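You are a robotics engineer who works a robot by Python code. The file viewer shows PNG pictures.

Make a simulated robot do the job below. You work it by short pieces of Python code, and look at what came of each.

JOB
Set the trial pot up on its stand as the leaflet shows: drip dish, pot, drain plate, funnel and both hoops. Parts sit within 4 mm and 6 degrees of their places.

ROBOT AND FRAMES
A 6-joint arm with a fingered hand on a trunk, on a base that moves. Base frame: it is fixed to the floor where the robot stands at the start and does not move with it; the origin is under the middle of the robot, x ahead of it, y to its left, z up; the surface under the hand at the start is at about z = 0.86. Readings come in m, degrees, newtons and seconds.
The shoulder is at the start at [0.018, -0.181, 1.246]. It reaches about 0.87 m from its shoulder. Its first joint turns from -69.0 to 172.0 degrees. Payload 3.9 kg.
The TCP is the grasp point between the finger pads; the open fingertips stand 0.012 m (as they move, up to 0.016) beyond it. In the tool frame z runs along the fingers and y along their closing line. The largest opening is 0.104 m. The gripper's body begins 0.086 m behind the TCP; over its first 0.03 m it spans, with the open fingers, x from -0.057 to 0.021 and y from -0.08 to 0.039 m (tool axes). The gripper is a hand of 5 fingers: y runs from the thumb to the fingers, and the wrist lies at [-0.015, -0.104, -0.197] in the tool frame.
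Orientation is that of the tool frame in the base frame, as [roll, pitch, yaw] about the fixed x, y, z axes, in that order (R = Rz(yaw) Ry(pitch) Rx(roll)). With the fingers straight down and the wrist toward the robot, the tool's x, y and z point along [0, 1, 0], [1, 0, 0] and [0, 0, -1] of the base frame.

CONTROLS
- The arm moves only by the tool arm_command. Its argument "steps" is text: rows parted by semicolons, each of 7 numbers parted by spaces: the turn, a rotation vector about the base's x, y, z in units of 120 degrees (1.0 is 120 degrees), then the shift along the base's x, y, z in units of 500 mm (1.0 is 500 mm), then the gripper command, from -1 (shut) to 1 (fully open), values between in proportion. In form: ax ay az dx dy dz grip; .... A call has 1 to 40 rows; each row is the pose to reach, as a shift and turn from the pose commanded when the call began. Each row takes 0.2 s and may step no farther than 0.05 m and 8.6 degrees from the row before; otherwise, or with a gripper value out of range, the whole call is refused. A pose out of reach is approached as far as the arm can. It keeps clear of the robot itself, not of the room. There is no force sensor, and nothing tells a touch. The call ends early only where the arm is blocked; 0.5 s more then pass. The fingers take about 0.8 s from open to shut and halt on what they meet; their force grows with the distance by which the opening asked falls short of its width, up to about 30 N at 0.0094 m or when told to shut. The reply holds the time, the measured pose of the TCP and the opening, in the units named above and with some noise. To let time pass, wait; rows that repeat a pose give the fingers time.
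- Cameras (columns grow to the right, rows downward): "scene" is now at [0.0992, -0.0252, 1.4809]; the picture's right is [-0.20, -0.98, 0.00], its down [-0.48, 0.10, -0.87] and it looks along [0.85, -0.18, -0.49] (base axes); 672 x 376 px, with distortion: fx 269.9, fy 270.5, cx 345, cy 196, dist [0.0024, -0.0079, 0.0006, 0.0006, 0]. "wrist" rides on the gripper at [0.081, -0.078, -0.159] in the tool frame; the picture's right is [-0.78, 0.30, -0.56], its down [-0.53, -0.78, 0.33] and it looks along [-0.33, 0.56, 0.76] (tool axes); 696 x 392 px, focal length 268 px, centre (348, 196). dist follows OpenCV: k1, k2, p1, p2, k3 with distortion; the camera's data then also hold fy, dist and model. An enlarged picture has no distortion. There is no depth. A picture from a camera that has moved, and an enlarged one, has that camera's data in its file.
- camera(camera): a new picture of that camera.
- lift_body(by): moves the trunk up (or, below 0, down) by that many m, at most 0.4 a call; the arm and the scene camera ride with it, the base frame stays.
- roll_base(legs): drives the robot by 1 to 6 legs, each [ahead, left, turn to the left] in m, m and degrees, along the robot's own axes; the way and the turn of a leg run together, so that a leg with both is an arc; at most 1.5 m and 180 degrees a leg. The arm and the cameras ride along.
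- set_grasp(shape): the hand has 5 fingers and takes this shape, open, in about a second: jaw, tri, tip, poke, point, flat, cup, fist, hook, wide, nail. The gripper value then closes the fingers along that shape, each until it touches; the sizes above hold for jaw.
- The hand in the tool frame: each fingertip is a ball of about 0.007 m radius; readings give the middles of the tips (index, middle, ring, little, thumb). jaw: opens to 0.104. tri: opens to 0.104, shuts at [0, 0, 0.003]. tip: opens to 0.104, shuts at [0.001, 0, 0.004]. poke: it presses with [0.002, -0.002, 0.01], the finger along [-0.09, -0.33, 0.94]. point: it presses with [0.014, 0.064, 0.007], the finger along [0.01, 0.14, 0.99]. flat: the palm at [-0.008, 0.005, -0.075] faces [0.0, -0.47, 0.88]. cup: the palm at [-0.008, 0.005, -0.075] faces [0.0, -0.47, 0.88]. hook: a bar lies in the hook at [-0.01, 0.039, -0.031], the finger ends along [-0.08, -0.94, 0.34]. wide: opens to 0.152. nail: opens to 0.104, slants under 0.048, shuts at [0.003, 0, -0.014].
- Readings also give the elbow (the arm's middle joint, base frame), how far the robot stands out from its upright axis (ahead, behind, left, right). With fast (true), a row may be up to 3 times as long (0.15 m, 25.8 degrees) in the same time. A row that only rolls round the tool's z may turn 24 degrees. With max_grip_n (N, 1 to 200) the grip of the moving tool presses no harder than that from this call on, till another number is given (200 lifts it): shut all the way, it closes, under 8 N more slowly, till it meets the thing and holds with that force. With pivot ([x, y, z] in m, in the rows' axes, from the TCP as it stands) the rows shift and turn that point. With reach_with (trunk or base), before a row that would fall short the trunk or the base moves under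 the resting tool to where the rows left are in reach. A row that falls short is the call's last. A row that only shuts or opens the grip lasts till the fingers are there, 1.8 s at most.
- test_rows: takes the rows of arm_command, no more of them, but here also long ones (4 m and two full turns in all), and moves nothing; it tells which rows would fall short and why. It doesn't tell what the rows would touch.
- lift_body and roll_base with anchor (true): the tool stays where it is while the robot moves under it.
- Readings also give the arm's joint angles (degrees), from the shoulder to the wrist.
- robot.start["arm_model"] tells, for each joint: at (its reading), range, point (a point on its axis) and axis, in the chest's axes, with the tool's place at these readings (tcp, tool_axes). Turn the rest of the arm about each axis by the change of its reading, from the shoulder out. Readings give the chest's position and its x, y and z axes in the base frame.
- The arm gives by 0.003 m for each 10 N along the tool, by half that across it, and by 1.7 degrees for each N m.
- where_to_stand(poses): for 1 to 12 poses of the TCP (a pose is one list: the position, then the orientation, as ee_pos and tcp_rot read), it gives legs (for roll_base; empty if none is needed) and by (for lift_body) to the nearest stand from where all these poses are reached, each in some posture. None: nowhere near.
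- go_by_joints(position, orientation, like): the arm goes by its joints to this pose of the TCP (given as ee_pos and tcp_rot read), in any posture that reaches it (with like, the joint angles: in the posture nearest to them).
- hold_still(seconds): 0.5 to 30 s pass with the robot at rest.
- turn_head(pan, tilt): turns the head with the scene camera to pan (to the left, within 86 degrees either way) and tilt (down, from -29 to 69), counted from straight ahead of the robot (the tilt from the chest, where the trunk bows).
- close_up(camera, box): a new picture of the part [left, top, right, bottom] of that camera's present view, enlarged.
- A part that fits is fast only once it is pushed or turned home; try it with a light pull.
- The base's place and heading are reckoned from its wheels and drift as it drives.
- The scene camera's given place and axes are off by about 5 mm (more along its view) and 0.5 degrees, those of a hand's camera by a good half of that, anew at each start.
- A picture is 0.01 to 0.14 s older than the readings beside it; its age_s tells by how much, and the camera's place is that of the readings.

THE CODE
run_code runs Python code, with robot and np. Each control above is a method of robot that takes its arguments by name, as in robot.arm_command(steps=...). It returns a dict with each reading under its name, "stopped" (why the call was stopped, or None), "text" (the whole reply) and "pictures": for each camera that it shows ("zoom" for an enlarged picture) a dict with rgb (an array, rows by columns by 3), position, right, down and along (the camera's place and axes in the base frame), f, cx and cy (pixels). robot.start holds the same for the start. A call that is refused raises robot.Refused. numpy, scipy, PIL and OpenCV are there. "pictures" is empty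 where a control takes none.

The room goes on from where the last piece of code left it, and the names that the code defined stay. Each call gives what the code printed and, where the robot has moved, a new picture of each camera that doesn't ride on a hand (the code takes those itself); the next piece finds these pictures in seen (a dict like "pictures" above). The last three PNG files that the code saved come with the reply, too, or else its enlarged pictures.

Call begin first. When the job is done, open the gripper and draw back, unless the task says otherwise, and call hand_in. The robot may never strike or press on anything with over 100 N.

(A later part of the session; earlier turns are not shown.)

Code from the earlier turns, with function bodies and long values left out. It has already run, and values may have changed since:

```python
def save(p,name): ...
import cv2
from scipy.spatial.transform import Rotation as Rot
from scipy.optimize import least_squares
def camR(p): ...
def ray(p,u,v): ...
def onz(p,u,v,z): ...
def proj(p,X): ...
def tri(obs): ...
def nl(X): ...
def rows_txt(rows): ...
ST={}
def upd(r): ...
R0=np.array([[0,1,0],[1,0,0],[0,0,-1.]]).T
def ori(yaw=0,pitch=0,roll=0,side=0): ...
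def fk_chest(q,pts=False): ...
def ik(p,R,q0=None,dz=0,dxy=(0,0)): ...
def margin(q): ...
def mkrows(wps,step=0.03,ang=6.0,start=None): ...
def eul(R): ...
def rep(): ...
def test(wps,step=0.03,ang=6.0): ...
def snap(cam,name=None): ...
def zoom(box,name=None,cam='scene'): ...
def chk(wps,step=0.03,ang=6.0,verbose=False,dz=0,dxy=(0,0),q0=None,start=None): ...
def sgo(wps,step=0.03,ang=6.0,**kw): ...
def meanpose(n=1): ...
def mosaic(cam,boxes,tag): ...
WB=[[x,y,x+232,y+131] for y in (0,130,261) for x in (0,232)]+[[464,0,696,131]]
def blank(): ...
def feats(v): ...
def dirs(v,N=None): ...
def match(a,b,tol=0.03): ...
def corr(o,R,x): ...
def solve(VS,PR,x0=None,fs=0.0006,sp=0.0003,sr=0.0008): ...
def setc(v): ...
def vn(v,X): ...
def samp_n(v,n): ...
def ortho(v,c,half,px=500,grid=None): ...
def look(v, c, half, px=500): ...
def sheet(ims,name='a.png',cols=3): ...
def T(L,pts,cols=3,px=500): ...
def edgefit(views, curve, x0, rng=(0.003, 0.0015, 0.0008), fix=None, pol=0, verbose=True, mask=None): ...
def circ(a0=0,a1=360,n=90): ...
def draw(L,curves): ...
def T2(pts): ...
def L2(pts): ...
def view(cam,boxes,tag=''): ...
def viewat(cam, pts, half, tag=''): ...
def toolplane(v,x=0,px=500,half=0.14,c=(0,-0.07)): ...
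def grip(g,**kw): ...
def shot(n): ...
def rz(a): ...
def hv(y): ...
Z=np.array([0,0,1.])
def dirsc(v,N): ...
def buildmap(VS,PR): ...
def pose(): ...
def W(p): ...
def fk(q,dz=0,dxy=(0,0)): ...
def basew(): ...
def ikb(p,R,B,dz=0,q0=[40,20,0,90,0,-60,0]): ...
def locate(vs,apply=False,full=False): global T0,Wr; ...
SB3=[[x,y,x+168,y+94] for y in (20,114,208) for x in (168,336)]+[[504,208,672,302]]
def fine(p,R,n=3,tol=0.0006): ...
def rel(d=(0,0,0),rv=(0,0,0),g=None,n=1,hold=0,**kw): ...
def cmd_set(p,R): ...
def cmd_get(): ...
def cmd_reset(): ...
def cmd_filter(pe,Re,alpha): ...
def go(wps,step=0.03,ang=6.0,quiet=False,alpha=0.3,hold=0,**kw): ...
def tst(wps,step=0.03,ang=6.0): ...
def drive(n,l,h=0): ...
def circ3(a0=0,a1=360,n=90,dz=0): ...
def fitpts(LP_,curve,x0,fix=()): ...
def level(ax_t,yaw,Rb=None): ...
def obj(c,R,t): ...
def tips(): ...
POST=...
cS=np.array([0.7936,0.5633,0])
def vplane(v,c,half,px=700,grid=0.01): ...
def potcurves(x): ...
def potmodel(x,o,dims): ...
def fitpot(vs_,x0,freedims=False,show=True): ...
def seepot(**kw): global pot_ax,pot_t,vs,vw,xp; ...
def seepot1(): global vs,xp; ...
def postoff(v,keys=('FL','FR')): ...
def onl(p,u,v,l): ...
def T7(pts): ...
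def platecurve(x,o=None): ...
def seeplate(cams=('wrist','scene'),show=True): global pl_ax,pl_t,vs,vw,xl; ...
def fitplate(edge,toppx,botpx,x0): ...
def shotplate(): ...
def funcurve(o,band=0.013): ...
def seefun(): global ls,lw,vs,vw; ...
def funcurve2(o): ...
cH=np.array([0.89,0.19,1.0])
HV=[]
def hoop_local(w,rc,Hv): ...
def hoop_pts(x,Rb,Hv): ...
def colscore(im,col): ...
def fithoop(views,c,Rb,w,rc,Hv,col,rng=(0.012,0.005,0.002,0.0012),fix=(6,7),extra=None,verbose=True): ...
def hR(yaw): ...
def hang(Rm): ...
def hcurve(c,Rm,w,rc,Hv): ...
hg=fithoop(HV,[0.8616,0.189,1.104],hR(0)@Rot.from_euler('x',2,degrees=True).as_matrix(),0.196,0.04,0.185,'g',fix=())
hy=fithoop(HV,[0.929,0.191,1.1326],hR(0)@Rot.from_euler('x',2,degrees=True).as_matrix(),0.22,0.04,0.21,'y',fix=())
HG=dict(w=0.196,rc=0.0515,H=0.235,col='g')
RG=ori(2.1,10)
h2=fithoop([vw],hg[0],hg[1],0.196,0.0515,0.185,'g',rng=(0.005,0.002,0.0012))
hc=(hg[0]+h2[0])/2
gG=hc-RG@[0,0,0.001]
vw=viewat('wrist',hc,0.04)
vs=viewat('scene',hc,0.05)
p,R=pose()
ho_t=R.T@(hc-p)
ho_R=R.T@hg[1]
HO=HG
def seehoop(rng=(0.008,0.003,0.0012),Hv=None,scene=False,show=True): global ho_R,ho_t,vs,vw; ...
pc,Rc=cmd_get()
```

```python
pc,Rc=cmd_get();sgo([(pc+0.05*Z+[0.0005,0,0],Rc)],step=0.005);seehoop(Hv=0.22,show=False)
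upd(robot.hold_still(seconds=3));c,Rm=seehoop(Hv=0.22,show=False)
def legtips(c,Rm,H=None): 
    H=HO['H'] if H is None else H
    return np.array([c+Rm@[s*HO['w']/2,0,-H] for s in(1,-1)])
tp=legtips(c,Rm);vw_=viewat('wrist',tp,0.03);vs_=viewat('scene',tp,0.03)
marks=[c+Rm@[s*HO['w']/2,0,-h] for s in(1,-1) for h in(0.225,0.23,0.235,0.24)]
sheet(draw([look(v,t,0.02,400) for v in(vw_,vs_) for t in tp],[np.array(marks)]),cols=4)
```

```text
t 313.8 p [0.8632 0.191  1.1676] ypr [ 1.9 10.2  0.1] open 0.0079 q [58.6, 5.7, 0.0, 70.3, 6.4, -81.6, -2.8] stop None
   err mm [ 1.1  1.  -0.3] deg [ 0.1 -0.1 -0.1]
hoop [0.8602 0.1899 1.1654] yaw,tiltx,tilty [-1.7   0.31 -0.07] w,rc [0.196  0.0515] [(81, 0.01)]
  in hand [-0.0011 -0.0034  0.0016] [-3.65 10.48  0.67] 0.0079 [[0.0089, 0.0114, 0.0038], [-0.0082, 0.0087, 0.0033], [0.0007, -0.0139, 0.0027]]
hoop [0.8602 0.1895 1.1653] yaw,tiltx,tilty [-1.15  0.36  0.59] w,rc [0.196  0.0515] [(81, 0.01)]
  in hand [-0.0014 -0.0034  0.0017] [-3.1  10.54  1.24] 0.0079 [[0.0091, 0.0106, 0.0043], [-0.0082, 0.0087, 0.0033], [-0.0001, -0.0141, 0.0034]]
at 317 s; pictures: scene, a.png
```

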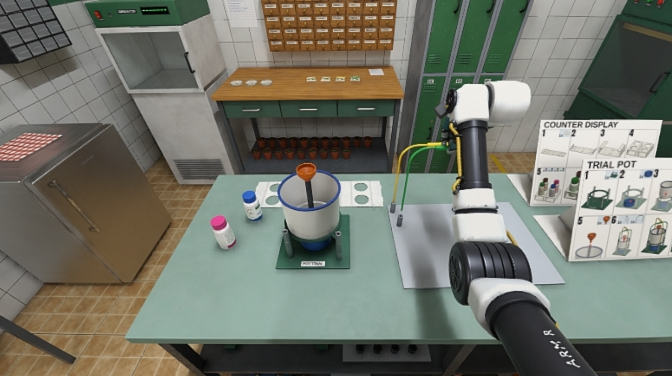

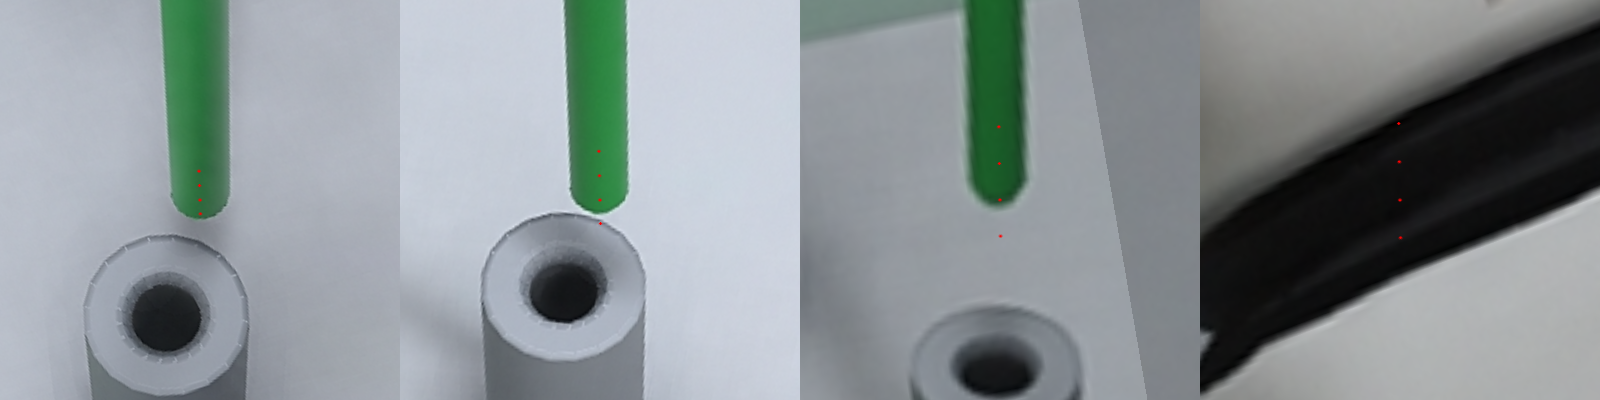

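```python
def hpose(c,yaw,t=None,Rh=None):
    t=ho_t if t is None else t;Rh=ho_R if Rh is None else Rh
    R=hR(yaw)@Rh.T;return (np.array(c,float)-R@t,R)
dg=POST['FL']-POST['BR'];yawG=np.degrees(np.arctan2(dg[1],dg[0]))-90;cG=(POST['FL']+POST['BR'])/2;dy_=POST['BL']-POST['FR'];yawY=np.degrees(np.arctan2(dy_[1],dy_[0]))-90;cY=(POST['BL']+POST['FR'])/2
print(yawG,cG,np.linalg.norm(dg),yawY,cY,np.linalg.norm(dy_))
c2=cG*[1,1,0]
for B in [(0.155,0.70,0),(0.155,0.75,0)]:
  for c in [c2-0.14*hv(45)+1.245*Z,c2-0.07*hv(45)+1.245*Z,c2+1.245*Z,c2+1.18*Z,c2+1.335*Z,c2-0.12*hv(45)+1.335*Z,np.array([0.78,0.36,1.245]),np.array([0.78,0.36,1.335])]:
    q,e=ikb(*hpose(c,yawG),B);print(B,c.round(3),q.round(0),round(e,4))
```

```text
45.392006778707525 [0.7936 0.5633 0.9858] 0.1963681491484808 -44.5962567951253 [0.7936 0.5633 0.9858] 0.2207642181151647
(0.155, 0.7, 0) [0.695 0.464 1.245] [  54.   24.    0.  102.   63. -111.  -16.] 0.0
(0.155, 0.7, 0) [0.744 0.514 1.245] [  60.   11.    0.   91.   48. -110.  -22.] 0.0
(0.155, 0.7, 0) [0.794 0.563 1.245] [  67.    3.    0.   76.   37. -104.  -28.] 0.0
(0.155, 0.7, 0) [0.794 0.563 1.18 ] [ 59.   3.   0.  78.  37. -99. -31.] 0.0
(0.155, 0.7, 0) [0.794 0.563 1.335] [  79.    2.    0.   67.   38. -108.  -26.] 0.0
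(0.155, 0.7, 0) [0.709 0.478 1.335] [  68.   20.    0.   94.   61. -115.  -14.] 0.0106
(0.155, 0.7, 0) [0.78  0.36  1.245] [  73.   26.    0.   58.   54. -104.  -43.] 0.0
(0.155, 0.7, 0) [0.78  0.36  1.335] [  90.   23.    0.   44.   48. -107.  -45.] 0.0
(0.155, 0.75, 0) [0.695 0.464 1.245] [  54.   32.    0.   97.   69. -108.  -20.] 0.0
(0.155, 0.75, 0) [0.744 0.514 1.245] [  61.   19.    0.   87.   54. -109.  -25.] 0.0
(0.155, 0.75, 0) [0.794 0.563 1.245] [  67.    9.    0.   74.   43. -104.  -30.] 0.0
(0.155, 0.75, 0) [0.794 0.563 1.18 ] [ 59.   9.   0.  76.  43. -99. -33.] 0.0
(0.155, 0.75, 0) [0.794 0.563 1.335] [  81.    8.    0.   65.   42. -108.  -29.] 0.0
(0.155, 0.75, 0) [0.709 0.478 1.335] [  69.   26.    0.   89.   64. -115.  -18.] 0.006
(0.155, 0.75, 0) [0.78  0.36  1.245] [  82.   28.    0.   41.   52. -102.  -54.] 0.0
(0.155, 0.75, 0) [0.78  0.36  1.335] [ 103.   26.    0.   19.   41. -100.  -59.] 0.0061
at 317 s; pictures: none, as the robot has not moved
```

```python
sgo([hpose((0.84,0.19,1.21),2),hpose((0.79,0.18,1.27),10)],step=0.012,ang=2)
sgo([hpose((0.785,0.16,1.34),yawG)],step=0.012,ang=2);seehoop(show=False)
drive(0.158,0.72)
upd(robot.turn_head(pan=-12,tilt=42))
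v=view('scene',SB3);locate([v],apply=True);print(basew());rep()
seehoop(scene=True)
```

```text
t 319.8 p [0.7921 0.182  1.2738] ypr [13.1 10.5  0.7] open 0.0079 q [63.2, 12.6, 0.0, 87.4, 22.1, -103.5, -6.4] stop None
   err mm [-0.6  0.   1.5] deg [0.  0.1 0.1]
t 323.9 p [0.7862 0.1633 1.342 ] ypr [48.5 10.7  0.7] open 0.0079 q [83.4, 20.3, 0.0, 60.0, 49.8, -110.9, -34.6] stop None
   err mm [ 0.2  0.1 -0.3] deg [ 0.1 -0.1  0.2]
hoop [0.7843 0.1611 1.3404] yaw,tiltx,tilty [45.27 -0.15  0.24] w,rc [0.196  0.0515] [(79, 0.02)]
  in hand [ 0.     -0.0032  0.001 ] [-3.37 10.49  1.56] 0.0079 [[0.0091, 0.0106, 0.0043], [-0.0082, 0.0087, 0.0033], [-0.0001, -0.0141, 0.0034]]
base [0.1549 0.7309 0.7937] None
locate: n 155 inl 97 near inl 15 med near mrad 0.47 shift mm [ 0.34 -0.98] deg -0.133 
[0.1541 0.7305 0.9266]
t 328.7 p [0.7837 0.443  1.3415] ypr [48.4 10.6  0.7] open 0.0079 q [83.4, 20.3, 0.0, 59.8, 49.7, -110.9, -34.7] stop None
hoop [0.7824 0.441  1.3412] yaw,tiltx,tilty [45.46 -0.15 -0.08] w,rc [0.196  0.0515] [(82, 0.09)]
  in hand [-0.0004 -0.0024 -0.0001] [-3.11 10.4   1.19] 0.0079 [[0.0091, 0.0106, 0.0043], [-0.0082, 0.0087, 0.0033], [-0.0001, -0.0141, 0.0034]]
at 329 s; pictures: scene, a.png
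```

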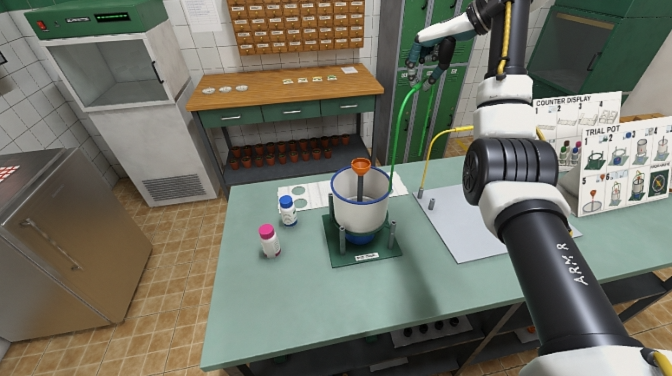

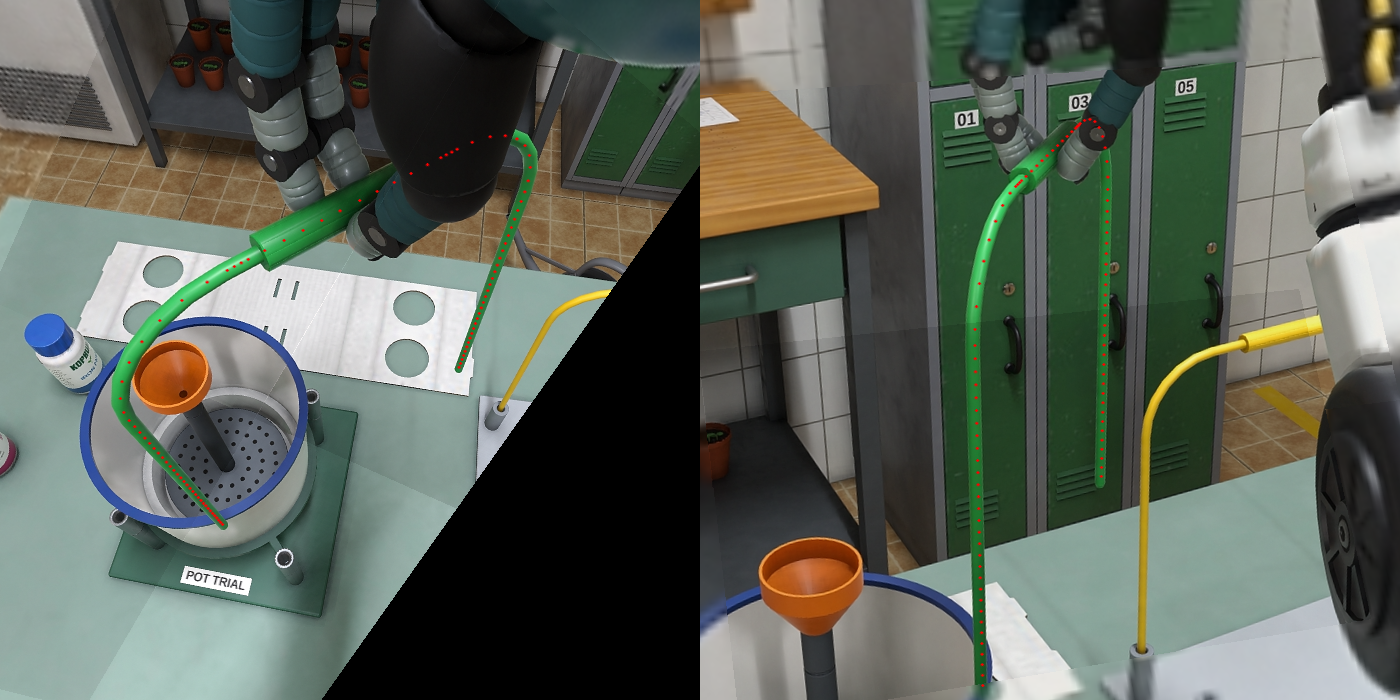

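```python
RIM=np.array([0.7929,0.5635,1.0815])
def register(v,keys,rim=True,fixz=False):
    a=np.radians(np.linspace(0,360,36,endpoint=False));P=[];Tn=[]
    for k in keys:
        c=POST[k]-v['oc'];b=np.arctan2(c[1],c[0])+np.radians(np.linspace(-115,115,40))
        P.append(POST[k]+np.c_[0.008*np.cos(b),0.008*np.sin(b),0*b]);Tn.append(np.c_[-np.sin(b),np.cos(b),0*b])
    if rim:
        c=RIM-v['oc'];b=np.arctan2(c[1],c[0])+np.radians(np.linspace(-95,95,50))
        P.append(RIM+np.c_[0.0854*np.cos(b),0.0854*np.sin(b),0*b]);Tn.append(np.c_[-np.sin(b),np.cos(b),0*b])
    P=np.vstack(P);Tn=np.vstack(Tn)
    return edgefit([v],lambda x:(P+x,Tn),[0,0,0],rng=(0.003,0.002,0.001),fix=[2] if fixz else None)
def align(keys,vis,show=True,svis=(),Hv=None):
    global ho_t,ho_R,vw,vs
    Hv=HO['H']-0.006 if Hv is None else Hv
    p,R=pose();c=p+R@ho_t;Rm=R@ho_R
    vw=view('wrist',[[20,130,252,261],[20,261,252,392],[232,130,464,261],[232,261,464,392]])
    vw['tiles']+=viewat('wrist',[POST[k] for k in vis],0.03)['tiles']
    c,Rm,_,_=fithoop([vw],c,Rm,HO['w'],HO['rc'],Hv,HO['col'],rng=(0.008,0.003,0.0012))
    ho_t=R.T@(c-p);ho_R=R.T@Rm;print('  in hand',ho_t.round(4),hang(R0@ho_R).round(2),ST['opening'])
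    off=register(vw,vis);tp=legtips(c,Rm)-off
    E=np.array([tp[i]-POST[k] for i,k in enumerate(keys)]);print('tip - post (mm)',dict(zip(keys,(E*1e3).round(1).tolist())))
    if show:
        ims=draw([look(vw,cS+1.06*Z,0.17,600)],[hcurve(c,Rm,HO['w'],HO['rc'],Hv)]+[circ(n=16)([*(POST[k]+off),0.008])[0] for k in POST]+[circ()([*(RIM+off),0.0854])[0]])
        ims.append(look(vw,POST[vis[0]]+0.005*Z,0.025,600))
        if svis:
            vs=viewat('scene',[POST[k] for k in svis],0.03);ims+=[look(vs,POST[k]+0.005*Z,0.025,600) for k in svis]
        sheet(ims,cols=len(ims) if len(ims)<4 else 2)
    return c-off,Rm,E,off
sgo([hpose(c2+1.338*Z,yawG)],step=0.008,ang=2);upd(robot.hold_still(seconds=0.5))
c,Rm,E,off=align(('FL','BR'),('FL','FR'),svis=('FL',))
```

```text
t 332.8 p [0.7935 0.5663 1.3386] ypr [48.4 10.6  0.7] open 0.0085 q [79.1, 6.9, 0.0, 69.5, 41.2, -109.9, -25.6] stop None
   err mm [-1.4  1.   0.3] deg [ 0.2 -0.1  0.1]
hoop [0.7922 0.5643 1.3377] yaw,tiltx,tilty [46.33 -1.04 -0.51] w,rc [0.196  0.0515] [(82, 0.02)]
  in hand [-0.0004 -0.0024  0.0002] [-2.22  9.53  0.59] 0.0085
[-0.0008 -0.0014  0.0014] [(89, 0.19)]
tip - post (mm) {'FL': [-0.2, 5.7, 116.5], 'BR': [1.8, 8.2, 114.7]}
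at 333 s; pictures: scene, a.png
```

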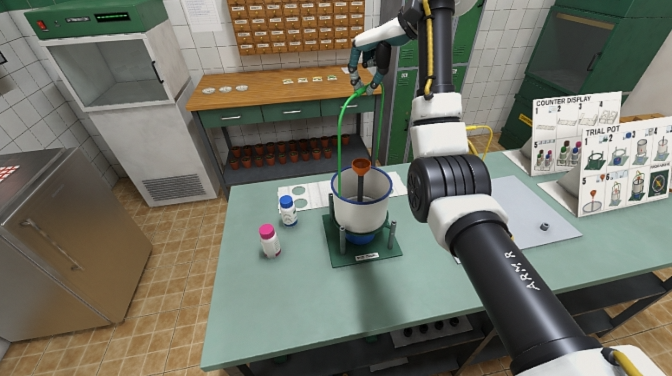

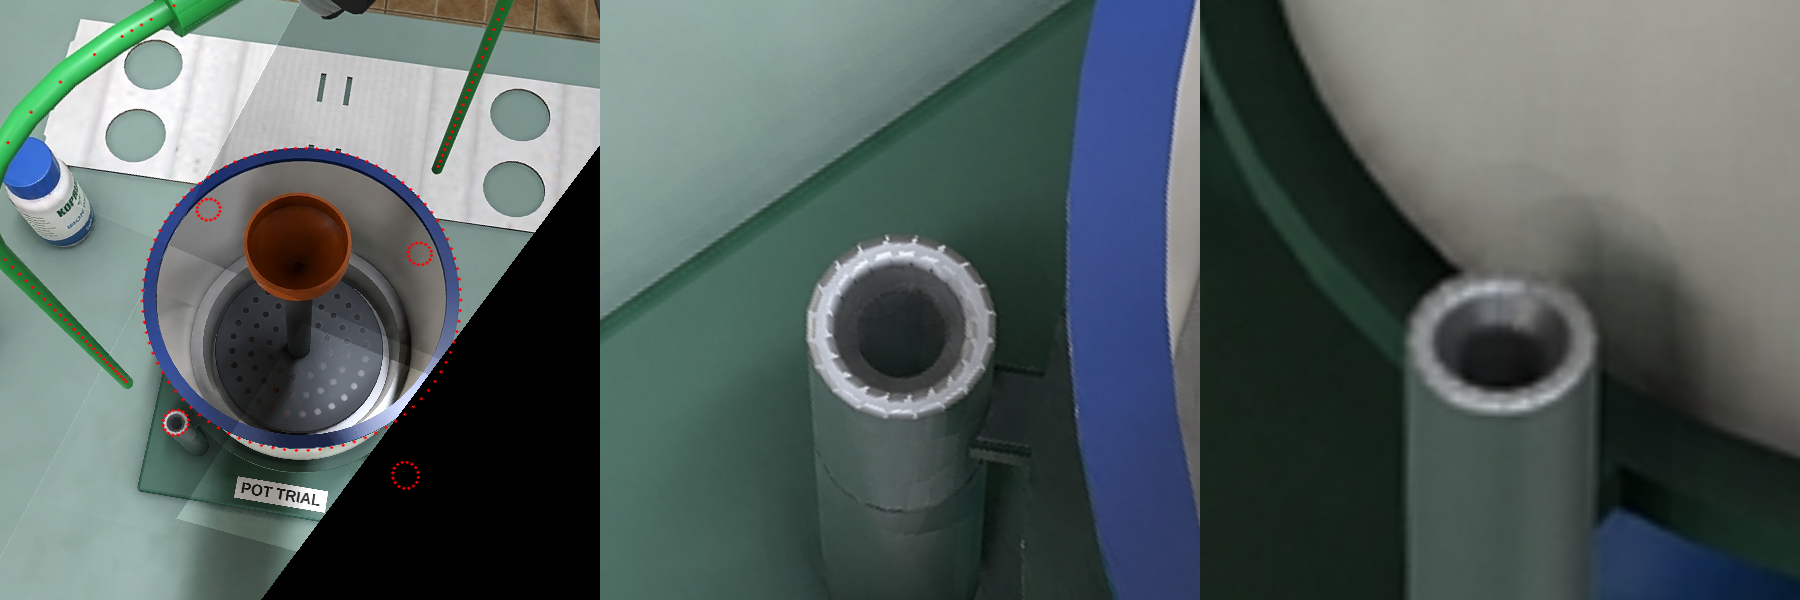

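```python
off[2]=0
sgo([hpose(c2+off+1.328*Z,yawG)],step=0.004,ang=1)
sgo([hpose(c2+off+1.262*Z,yawG)],step=0.006,ang=1)
c,Rm,E,off=align(('FL','BR'),('FL',),svis=('FL',))
```

```text
t 334.2 p [0.7923 0.5642 1.3302] ypr [47.3  9.5  0.3] open 0.0085 q [77.9, 6.4, 0.0, 70.7, 39.3, -110.3, -25.4] stop None
   err mm [-1.9  0.3  1.6] deg [ 0.   0.1 -0.3]
t 336.9 p [0.7917 0.5652 1.2624] ypr [47.2  9.4  0.3] open 0.0085 q [67.9, 6.8, 0.0, 77.5, 39.6, -107.3, -26.7] stop None
   err mm [-2.4  1.4 -0.2] deg [-0.1  0.2 -0.4]
hoop [0.7918 0.5633 1.2606] yaw,tiltx,tilty [45.05 -0.07 -0.29] w,rc [0.196  0.0515] [(74, 0.01)]
  in hand [-0.0013 -0.0016  0.0015] [-2.2   9.31  0.37] 0.0085
[-0.0001 -0.0003  0.0005] [(90, 0.16)]
tip - post (mm) {'FL': [-1.8, 1.7, 39.8], 'BR': [-2.9, 1.1, 38.8]}
at 337 s; pictures: scene, a.png
```

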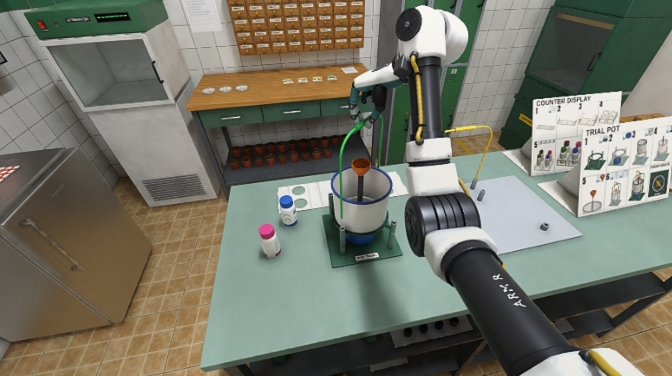

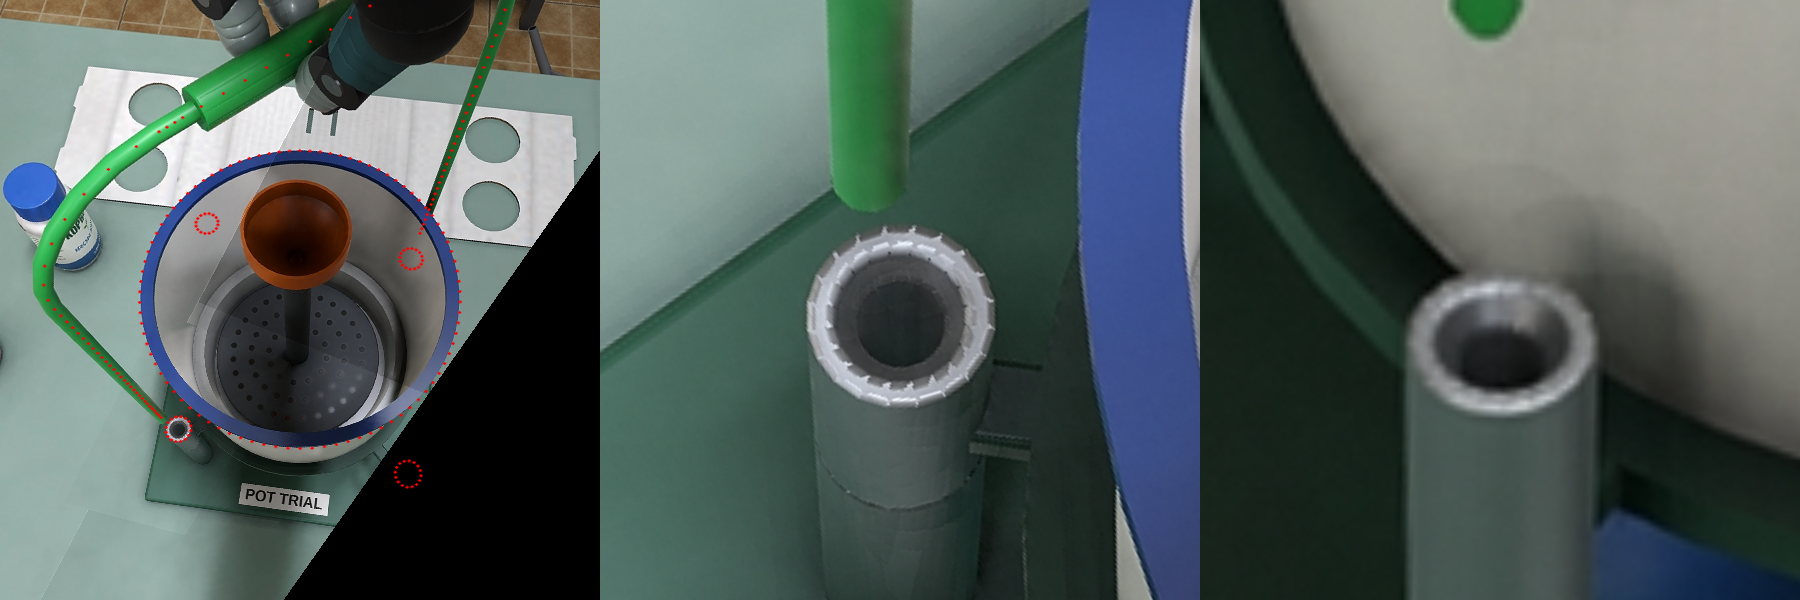

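```python
def shift(E,h,k=1.0,step=0.005,alpha=0.3):
    # translate so that the mean tip error goes to (0,0,h); k=1 aims from the measured pose
    p,R=pose();pc,Rc=cmd_get();d=np.array([0,0,h])-E.mean(0)
    return sgo([(p+d,Rc)],step=step,alpha=alpha)
shift(E,0.004)
c,Rm,E,off=align(('FL','BR'),('FL',),svis=('FL',))
```

```text
t 338.9 p [0.7955 0.5654 1.2276] ypr [47.2  9.5  0.3] open 0.0085 q [63.5, 6.9, 0.0, 78.9, 39.4, -104.7, -28.3] stop None
   err mm [1.4 1.5 0.5] deg [ 0.   0.  -0.2]
hoop [0.7942 0.5624 1.2259] yaw,tiltx,tilty [43.47 -0.03 -0.85] w,rc [0.196  0.0515] [(69, 0.02)]
  in hand [-0.0011 -0.0033  0.0012] [-3.81  9.43  0.08] 0.0085
[ 0.     -0.0017  0.0007] [(90, 0.14)]
tip - post (mm) {'FL': [0.7, 5.6, 5.8], 'BR': [-4.2, 1.3, 2.9]}
at 339 s; pictures: scene, a.png
```

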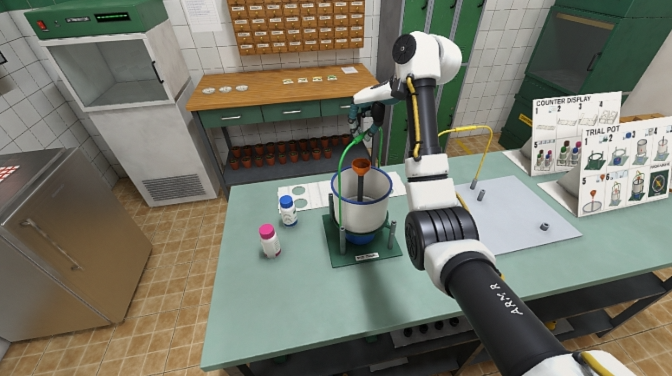

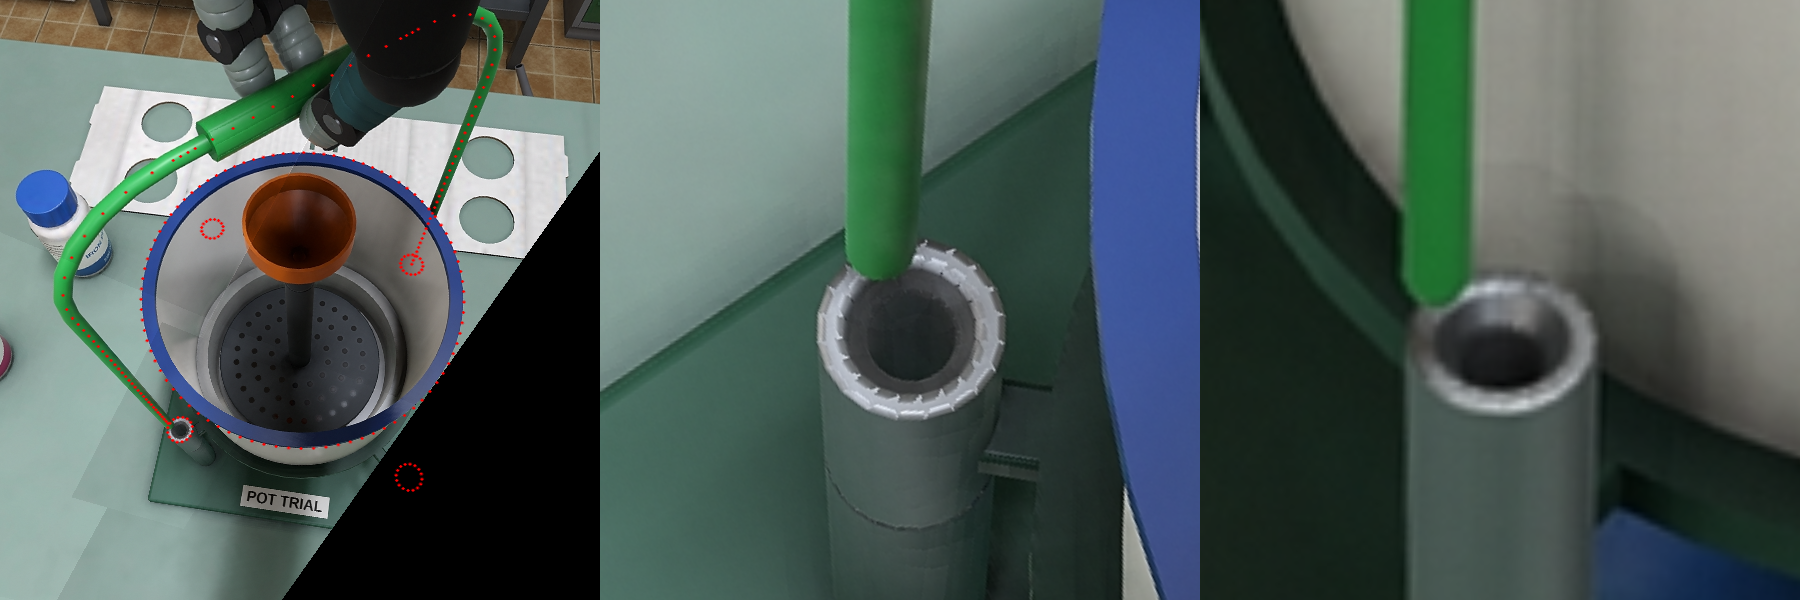

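```python
def servo(keys,vis,yaw,c,Rm,E,off,h=0.003,tol=0.002,n=6,svis=()):
    for i in range(n):
        e=np.linalg.norm(E[:,:2],axis=1).max()
        if e<tol and E[:,2].max()<h+0.004: return True,(c,Rm,E,off)
        p,R=pose();pc,Rc=cmd_get();dR=hR(yaw)@Rm.T
        if np.degrees(Rot.from_matrix(dR).magnitude())>0.5:
            ctgt=(POST[keys[0]]+POST[keys[1]])/2+(HO['H']+h)*Z
            pt=ctgt+dR@(p-off-c)+off;sgo([(pt,dR@R)],step=0.005,ang=1.5,quiet=True)
        else:
            sgo([(p+np.array([0,0,h])-E.mean(0),Rc)],step=0.005,quiet=True)
        c,Rm,E,off=align(keys,vis,show=False)
    return np.linalg.norm(E[:,:2],axis=1).max()<tol and E[:,2].max()<h+0.004,(c,Rm,E,off)
ok,(c,Rm,E,off)=servo(('FL','BR'),('FL',),yawG,c,Rm,E,off)
print(ok)
if ok:
    p,R=pose();pc,Rc=cmd_get();t=p+np.array([0,0,-0.009])-E.mean(0);t[:2]=(t[:2]+pc[:2]-E.mean(0)[:2])/2
    sgo([(t,Rc)],step=0.004,alpha=0)
c,Rm,E,off=align(('FL','BR'),('FL',),svis=('FL',),Hv=0.215)
```

```text
hoop [0.794  0.5637 1.2235] yaw,tiltx,tilty [45.11 -0.1  -0.19] w,rc [0.196  0.0515] [(68, 0.07)]
  in hand [-0.0009 -0.0023  0.0022] [-4.18  9.31 -0.  ] 0.0085
[-0.0009 -0.0008 -0.0001] [(87, 0.15)]
tip - post (mm) {'FL': [1.6, 2.3, 3.1], 'BR': [0.6, 1.9, 2.5]}
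hoop [0.793  0.5623 1.2242] yaw,tiltx,tilty [45.16  0.01 -0.18] w,rc [0.196  0.0515] [(68, 0.02)]
  in hand [ 0.0004 -0.0019  0.0005] [-4.12  9.42 -0.01] 0.0085
[ 0.0004 -0.0004  0.0008] [(86, 0.17)]
tip - post (mm) {'FL': [-1.2, 0.0, 2.9], 'BR': [-2.0, -0.3, 2.3]}
hoop [0.7946 0.561  1.2253] yaw,tiltx,tilty [46.09  0.53  0.21] w,rc [0.196  0.0515] [(69, 0.02)]
  in hand [-0.0009 -0.0039  0.    ] [-3.08 10.05  0.22] 0.0082
[-0.0003 -0.0021  0.0012] [(86, 0.15)]
tip - post (mm) {'FL': [-0.2, -3.3, 2.9], 'BR': [1.2, -1.3, 3.6]}
hoop [0.7932 0.5628 1.2239] yaw,tiltx,tilty [45.78 -0.08 -0.36] w,rc [0.196  0.0515] [(68, 0.03)]
  in hand [-0.0007 -0.0021  0.0007] [-2.99  9.81 -0.04] 0.0082
[ 0.0002 -0.001   0.001 ] [(85, 0.13)]
tip - post (mm) {'FL': [-1.7, 1.2, 2.8], 'BR': [-1.0, 2.4, 1.5]}
hoop [0.792  0.5614 1.2245] yaw,tiltx,tilty [45.73  0.36  0.38] w,rc [0.196  0.0515] [(69, 0.02)]
  in hand [-0.0017 -0.0029  0.0006] [-2.94 10.09  0.07] 0.0082
[-0.0007 -0.0021  0.0004] [(83, 0.12)]
tip - post (mm) {'FL': [-1.2, -2.4, 2.7], 'BR': [-0.6, -1.4, 4.0]}
hoop [0.7914 0.5623 1.2246] yaw,tiltx,tilty [45.29 -0.46 -0.13] w,rc [0.196  0.0515] [(68, 0.01)]
  in hand [-0.0004 -0.0043  0.0019] [-2.99  9.65 -0.01] 0.0082
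[-0.0009 -0.0019  0.0006] [(88, 0.16)]
tip - post (mm) {'FL': [-0.1, 2.7, 3.4], 'BR': [-0.7, 2.7, 2.9]}
False
hoop [0.7914 0.5623 1.2246] yaw,tiltx,tilty [45.31 -0.42 -0.15] w,rc [0.196  0.0515] [(70, 0.04)]
  in hand [-0.0004 -0.0043  0.0019] [-2.96  9.69 -0.03] 0.0082
[-0.0009 -0.0019  0.0006] [(87, 0.17)]
tip - post (mm) {'FL': [-0.2, 2.6, 3.4], 'BR': [-0.7, 2.7, 2.9]}
at 343 s; pictures: scene, a.png
```

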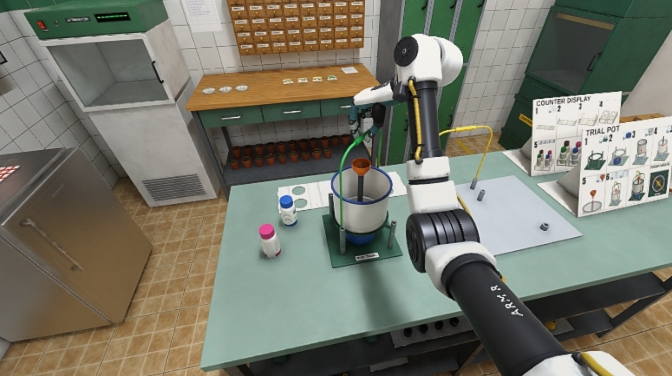

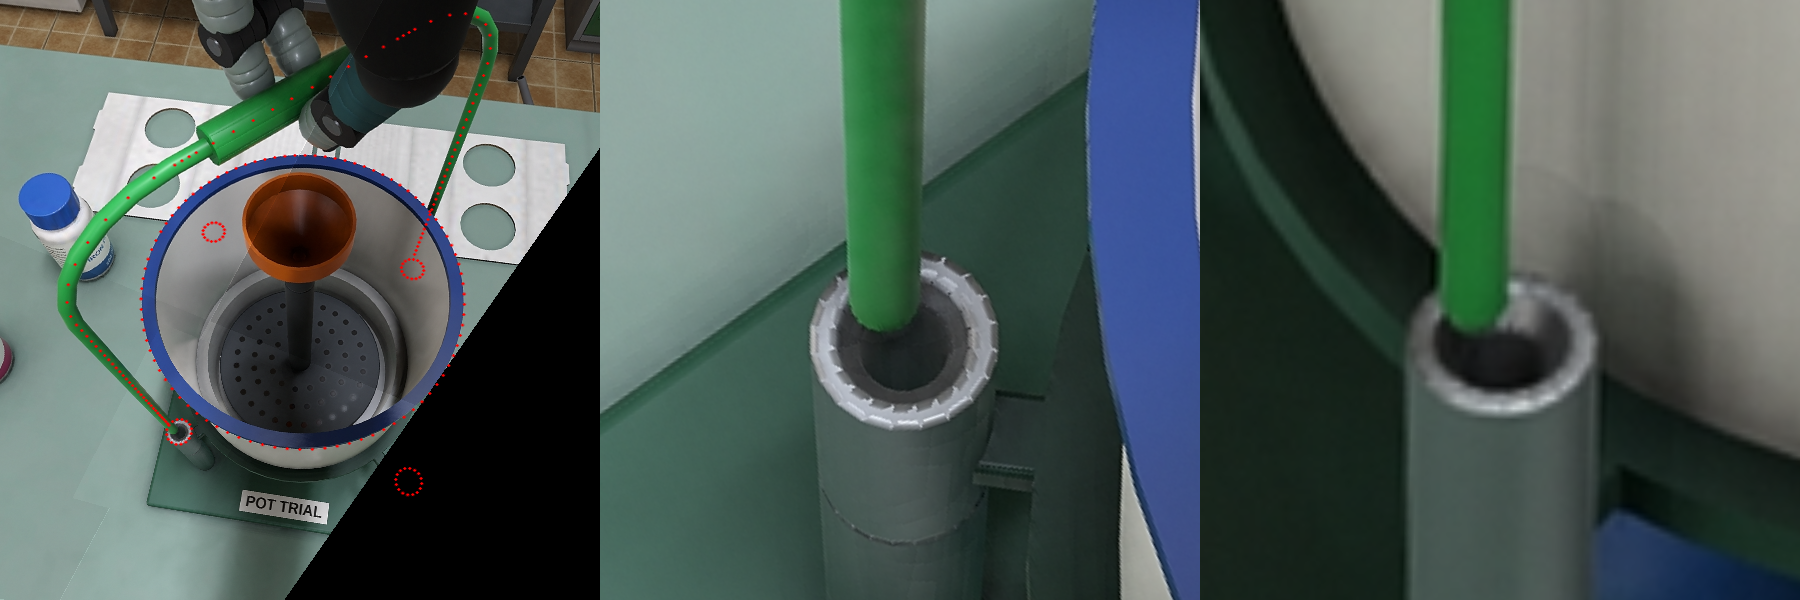

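```python
pc,Rc=cmd_get()
sgo([(pc+[0.0004,-0.0018,-0.003],Rc),(pc+[0.0004,-0.0018,-0.011],Rc)],step=0.004,alpha=0)
c,Rm,E,off=align(('FL','BR'),('FL',),svis=('FL',),Hv=0.21)
```

```text
t 343.7 p [0.7936 0.5644 1.2148] ypr [48.3 10.1 -0.4] open 0.0082 q [61.4, 7.5, 0.0, 80.3, 40.3, -103.6, -29.5] stop None
   err mm [-0.3  1.5 -0.1] deg [ 0.  0. -0.]
hoop [0.7944 0.5609 1.2138] yaw,tiltx,tilty [45.29 -0.29  0.03] w,rc [0.196  0.0515] [(69, 0.02)]
  in hand [-0.0029 -0.0022  0.0007] [-2.98  9.82  0.16] 0.0082
[ 0.0015 -0.0017  0.001 ] [(87, 0.23)]
tip - post (mm) {'FL': [0.5, 0.1, -8.1], 'BR': [0.0, 0.1, -8.0]}
at 344 s; pictures: scene, a.png
```

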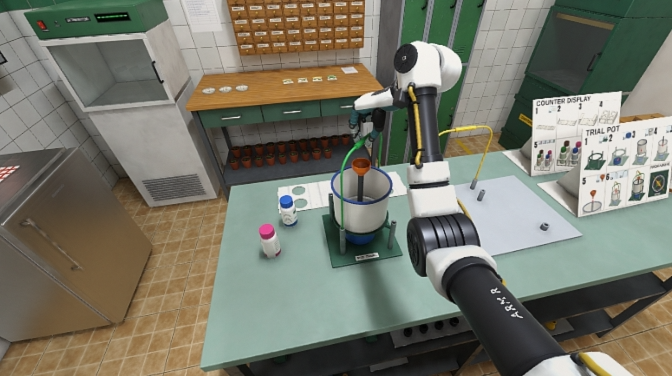

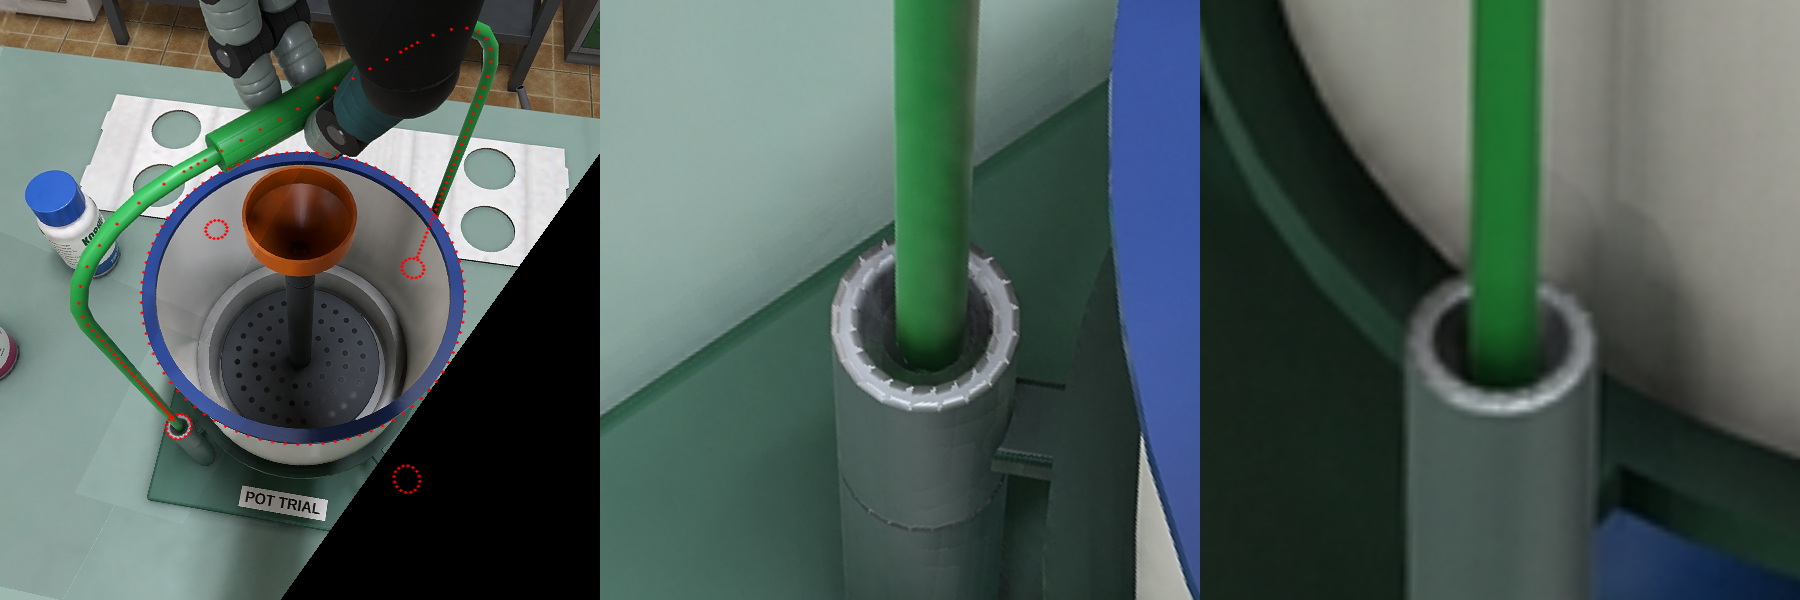

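```python
pc,Rc=cmd_get()
sgo([(pc+[0,0.0005,-0.026],Rc)],step=0.004,alpha=0)
c,Rm,E,off=align(('FL','BR'),('FL',),Hv=0.19,show=False)
for i in range(2):
    pc,Rc=cmd_get();sgo([(pc+[0,0,-0.004],Rc)],step=0.002,alpha=0)
    c,Rm,E,off=align(('FL','BR'),('FL',),svis=('FL',),Hv=0.185,show=(i==1))
```

```text
t 345.5 p [0.7923 0.5624 1.1882] ypr [48.3 10.1 -0.4] open 0.0082 q [58.1, 7.7, 0.0, 81.5, 40.3, -101.7, -30.6] stop None
   err mm [-1.6 -1.  -0.7] deg [ 0.  0. -0.]
hoop [0.7919 0.5609 1.1862] yaw,tiltx,tilty [45.41 -0.57 -0.09] w,rc [0.196  0.0515] [(65, 0.01)]
  in hand [-0.0007 -0.0017  0.0018] [-2.86  9.54  0.01] 0.0082
[-0.0002 -0.0008 -0.0004] [(75, 0.19)]
tip - post (mm) {'FL': [0.0, 0.3, -34.1], 'BR': [-0.2, 0.6, -34.4]}
t 346.2 p [0.7921 0.5624 1.184 ] ypr [48.3 10.1 -0.4] open 0.0082 q [57.6, 7.7, 0.0, 81.6, 40.3, -101.3, -30.8] stop None
   err mm [-1.9 -1.  -0.9] deg [ 0.  0. -0.]
hoop [0.7912 0.5604 1.182 ] yaw,tiltx,tilty [45.24 -0.53  0.02] w,rc [0.196  0.0515] [(65, 0.02)]
  in hand [-0.0007 -0.0024  0.0017] [-3.03  9.57  0.15] 0.0082
[-0.0007 -0.0018 -0.    ] [(76, 0.24)]
tip - post (mm) {'FL': [0.2, 0.5, -38.8], 'BR': [-0.4, 0.4, -38.8]}
t 347.1 p [0.7927 0.5626 1.1844] ypr [48.3 10.2 -0.5] open 0.0082 q [57.5, 7.7, 0.0, 81.3, 40.3, -100.9, -31.1] stop None
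   err mm [-1.3 -0.8  3.5] deg [ 0.  -0.1 -0. ]
hoop [0.793  0.5603 1.1816] yaw,tiltx,tilty [45.42 -0.59  0.  ] w,rc [0.196  0.0515] [(65, 0.03)]
  in hand [-0.0017 -0.002   0.0025] [-2.85  9.62  0.01] 0.0082
[ 0.0007 -0.0013  0.0005] [(78, 0.17)]
tip - post (mm) {'FL': [0.5, -0.1, -39.6], 'BR': [0.3, 0.2, -39.6]}
at 347 s; pictures: scene, a.png
```

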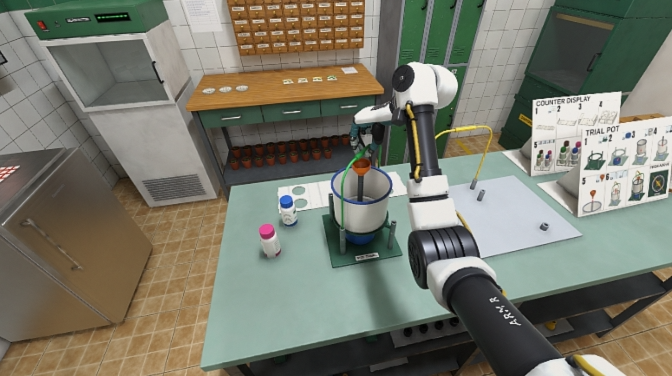

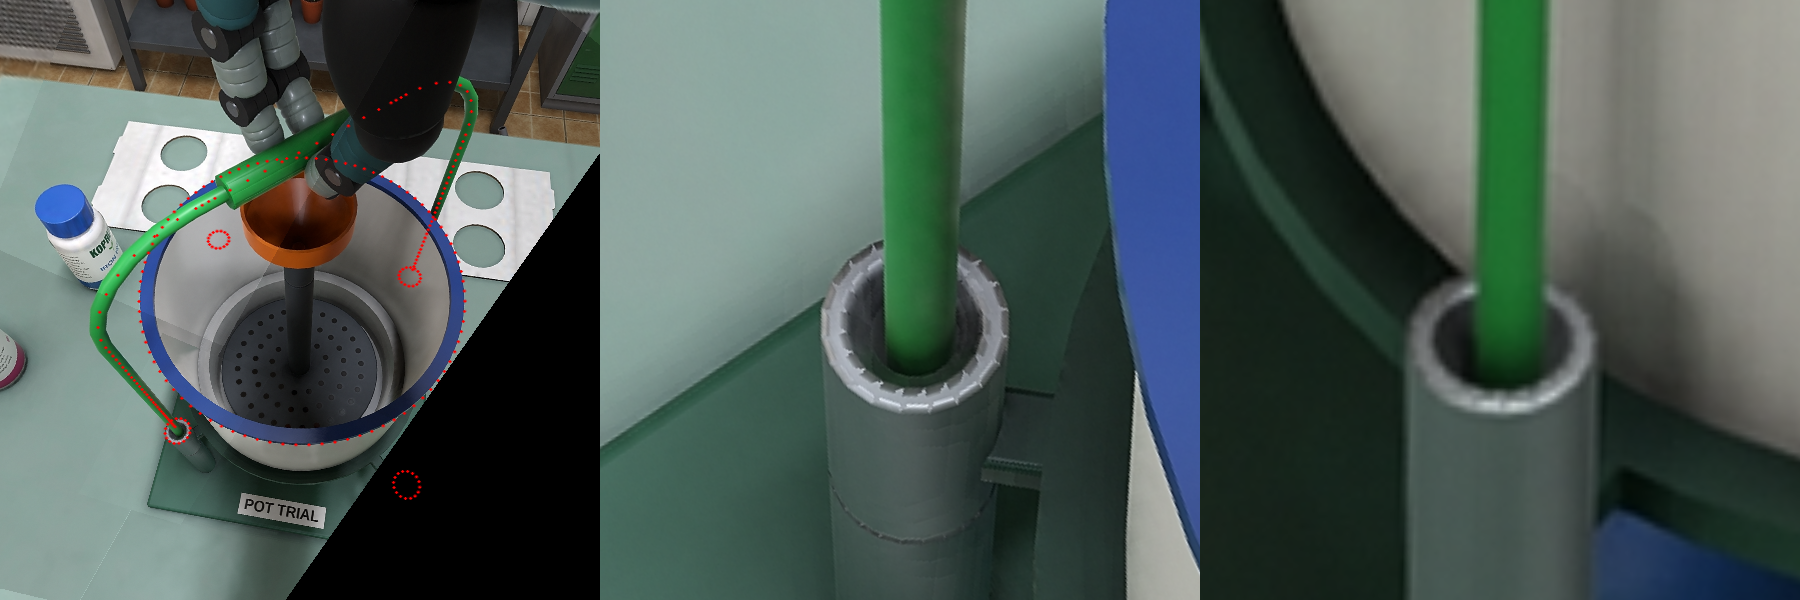

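```python
pc,Rc=cmd_get();sgo([(pc+[0,0,0.002],Rc)],alpha=0)
rel(g=-0.7);rel(g=-0.3);print(ST['fingertips']);cmd_reset()
pc,Rc=cmd_get();sgo([(pc+0.05*Z,Rc)],step=0.01)
sgo([((0.76,0.47,1.28),ori(20,10))]);upd(robot.hold_still(seconds=1))
vw=view('wrist',WB[:6]);vs=viewat('scene',[cS+1.13*Z,cS+1.0*Z],0.1)
for v,k in((vw,('FL','FR')),(vs,('FR','BL'))):
    off=register(v,k,fixz=v is vs);v['oc']=v['oc']-off
hgS=fithoop([vw,vs],c2+1.181*Z,hR(yawG),0.196,0.0515,0.185,'g');print(legtips(*hgS[:2])-[POST['FL'],POST['BR']],hgS[0]-cG)
sheet(draw([look(v,cS+1.06*Z,0.17,700) for v in (vw,vs)],[hcurve(*hgS,0.19)]),cols=2)
```

```text
t 347.5 p [0.793  0.5626 1.1847] ypr [48.3 10.1 -0.4] open 0.0082 q [57.6, 7.7, 0.0, 81.1, 40.3, -101.0, -31.1] stop None
   err mm [-1.  -0.8  1.8] deg [ 0.  0. -0.]
[[0.0078, 0.0257, 0.0035], [-0.0077, 0.0246, 0.0045], [-0.0246, -0.0069, -0.0552], [-0.036, -0.0092, -0.0623], [-0.0001, -0.0261, 0.0036]]
t 351.2 p [0.7934 0.5638 1.2333] ypr [48.2 10.1 -0.3] open 0.0342 q [63.6, 7.5, 0.0, 79.6, 40.4, -104.9, -28.7] stop None
   err mm [ 0.6  1.3 -1.2] deg [ 0. -0. -0.]
t 352.7 p [0.7604 0.469  1.2754] ypr [20.3 10.3 -0.2] open 0.0342 q [60.9, 15.1, 0.0, 94.6, 30.2, -108.6, -7.6] stop None
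   err mm [ 0.4 -1.  -4.6] deg [-0.1 -0.4  0.2]
[-0.0007 -0.0014  0.0003] [(118, 0.19)]
[-0.0003  0.0002  0.    ] [(122, 0.19)]
hoop [0.792  0.5616 1.182 ] yaw,tiltx,tilty [45.48 -0.43  0.03] w,rc [0.196  0.0515] [(76, 0.09), (75, 0.09)]
[[-0.0002 -0.0007 -0.0389]
 [-0.0003 -0.0002 -0.0388]] [-0.0016 -0.0017  0.1962]
at 354 s; pictures: scene, a.png
```

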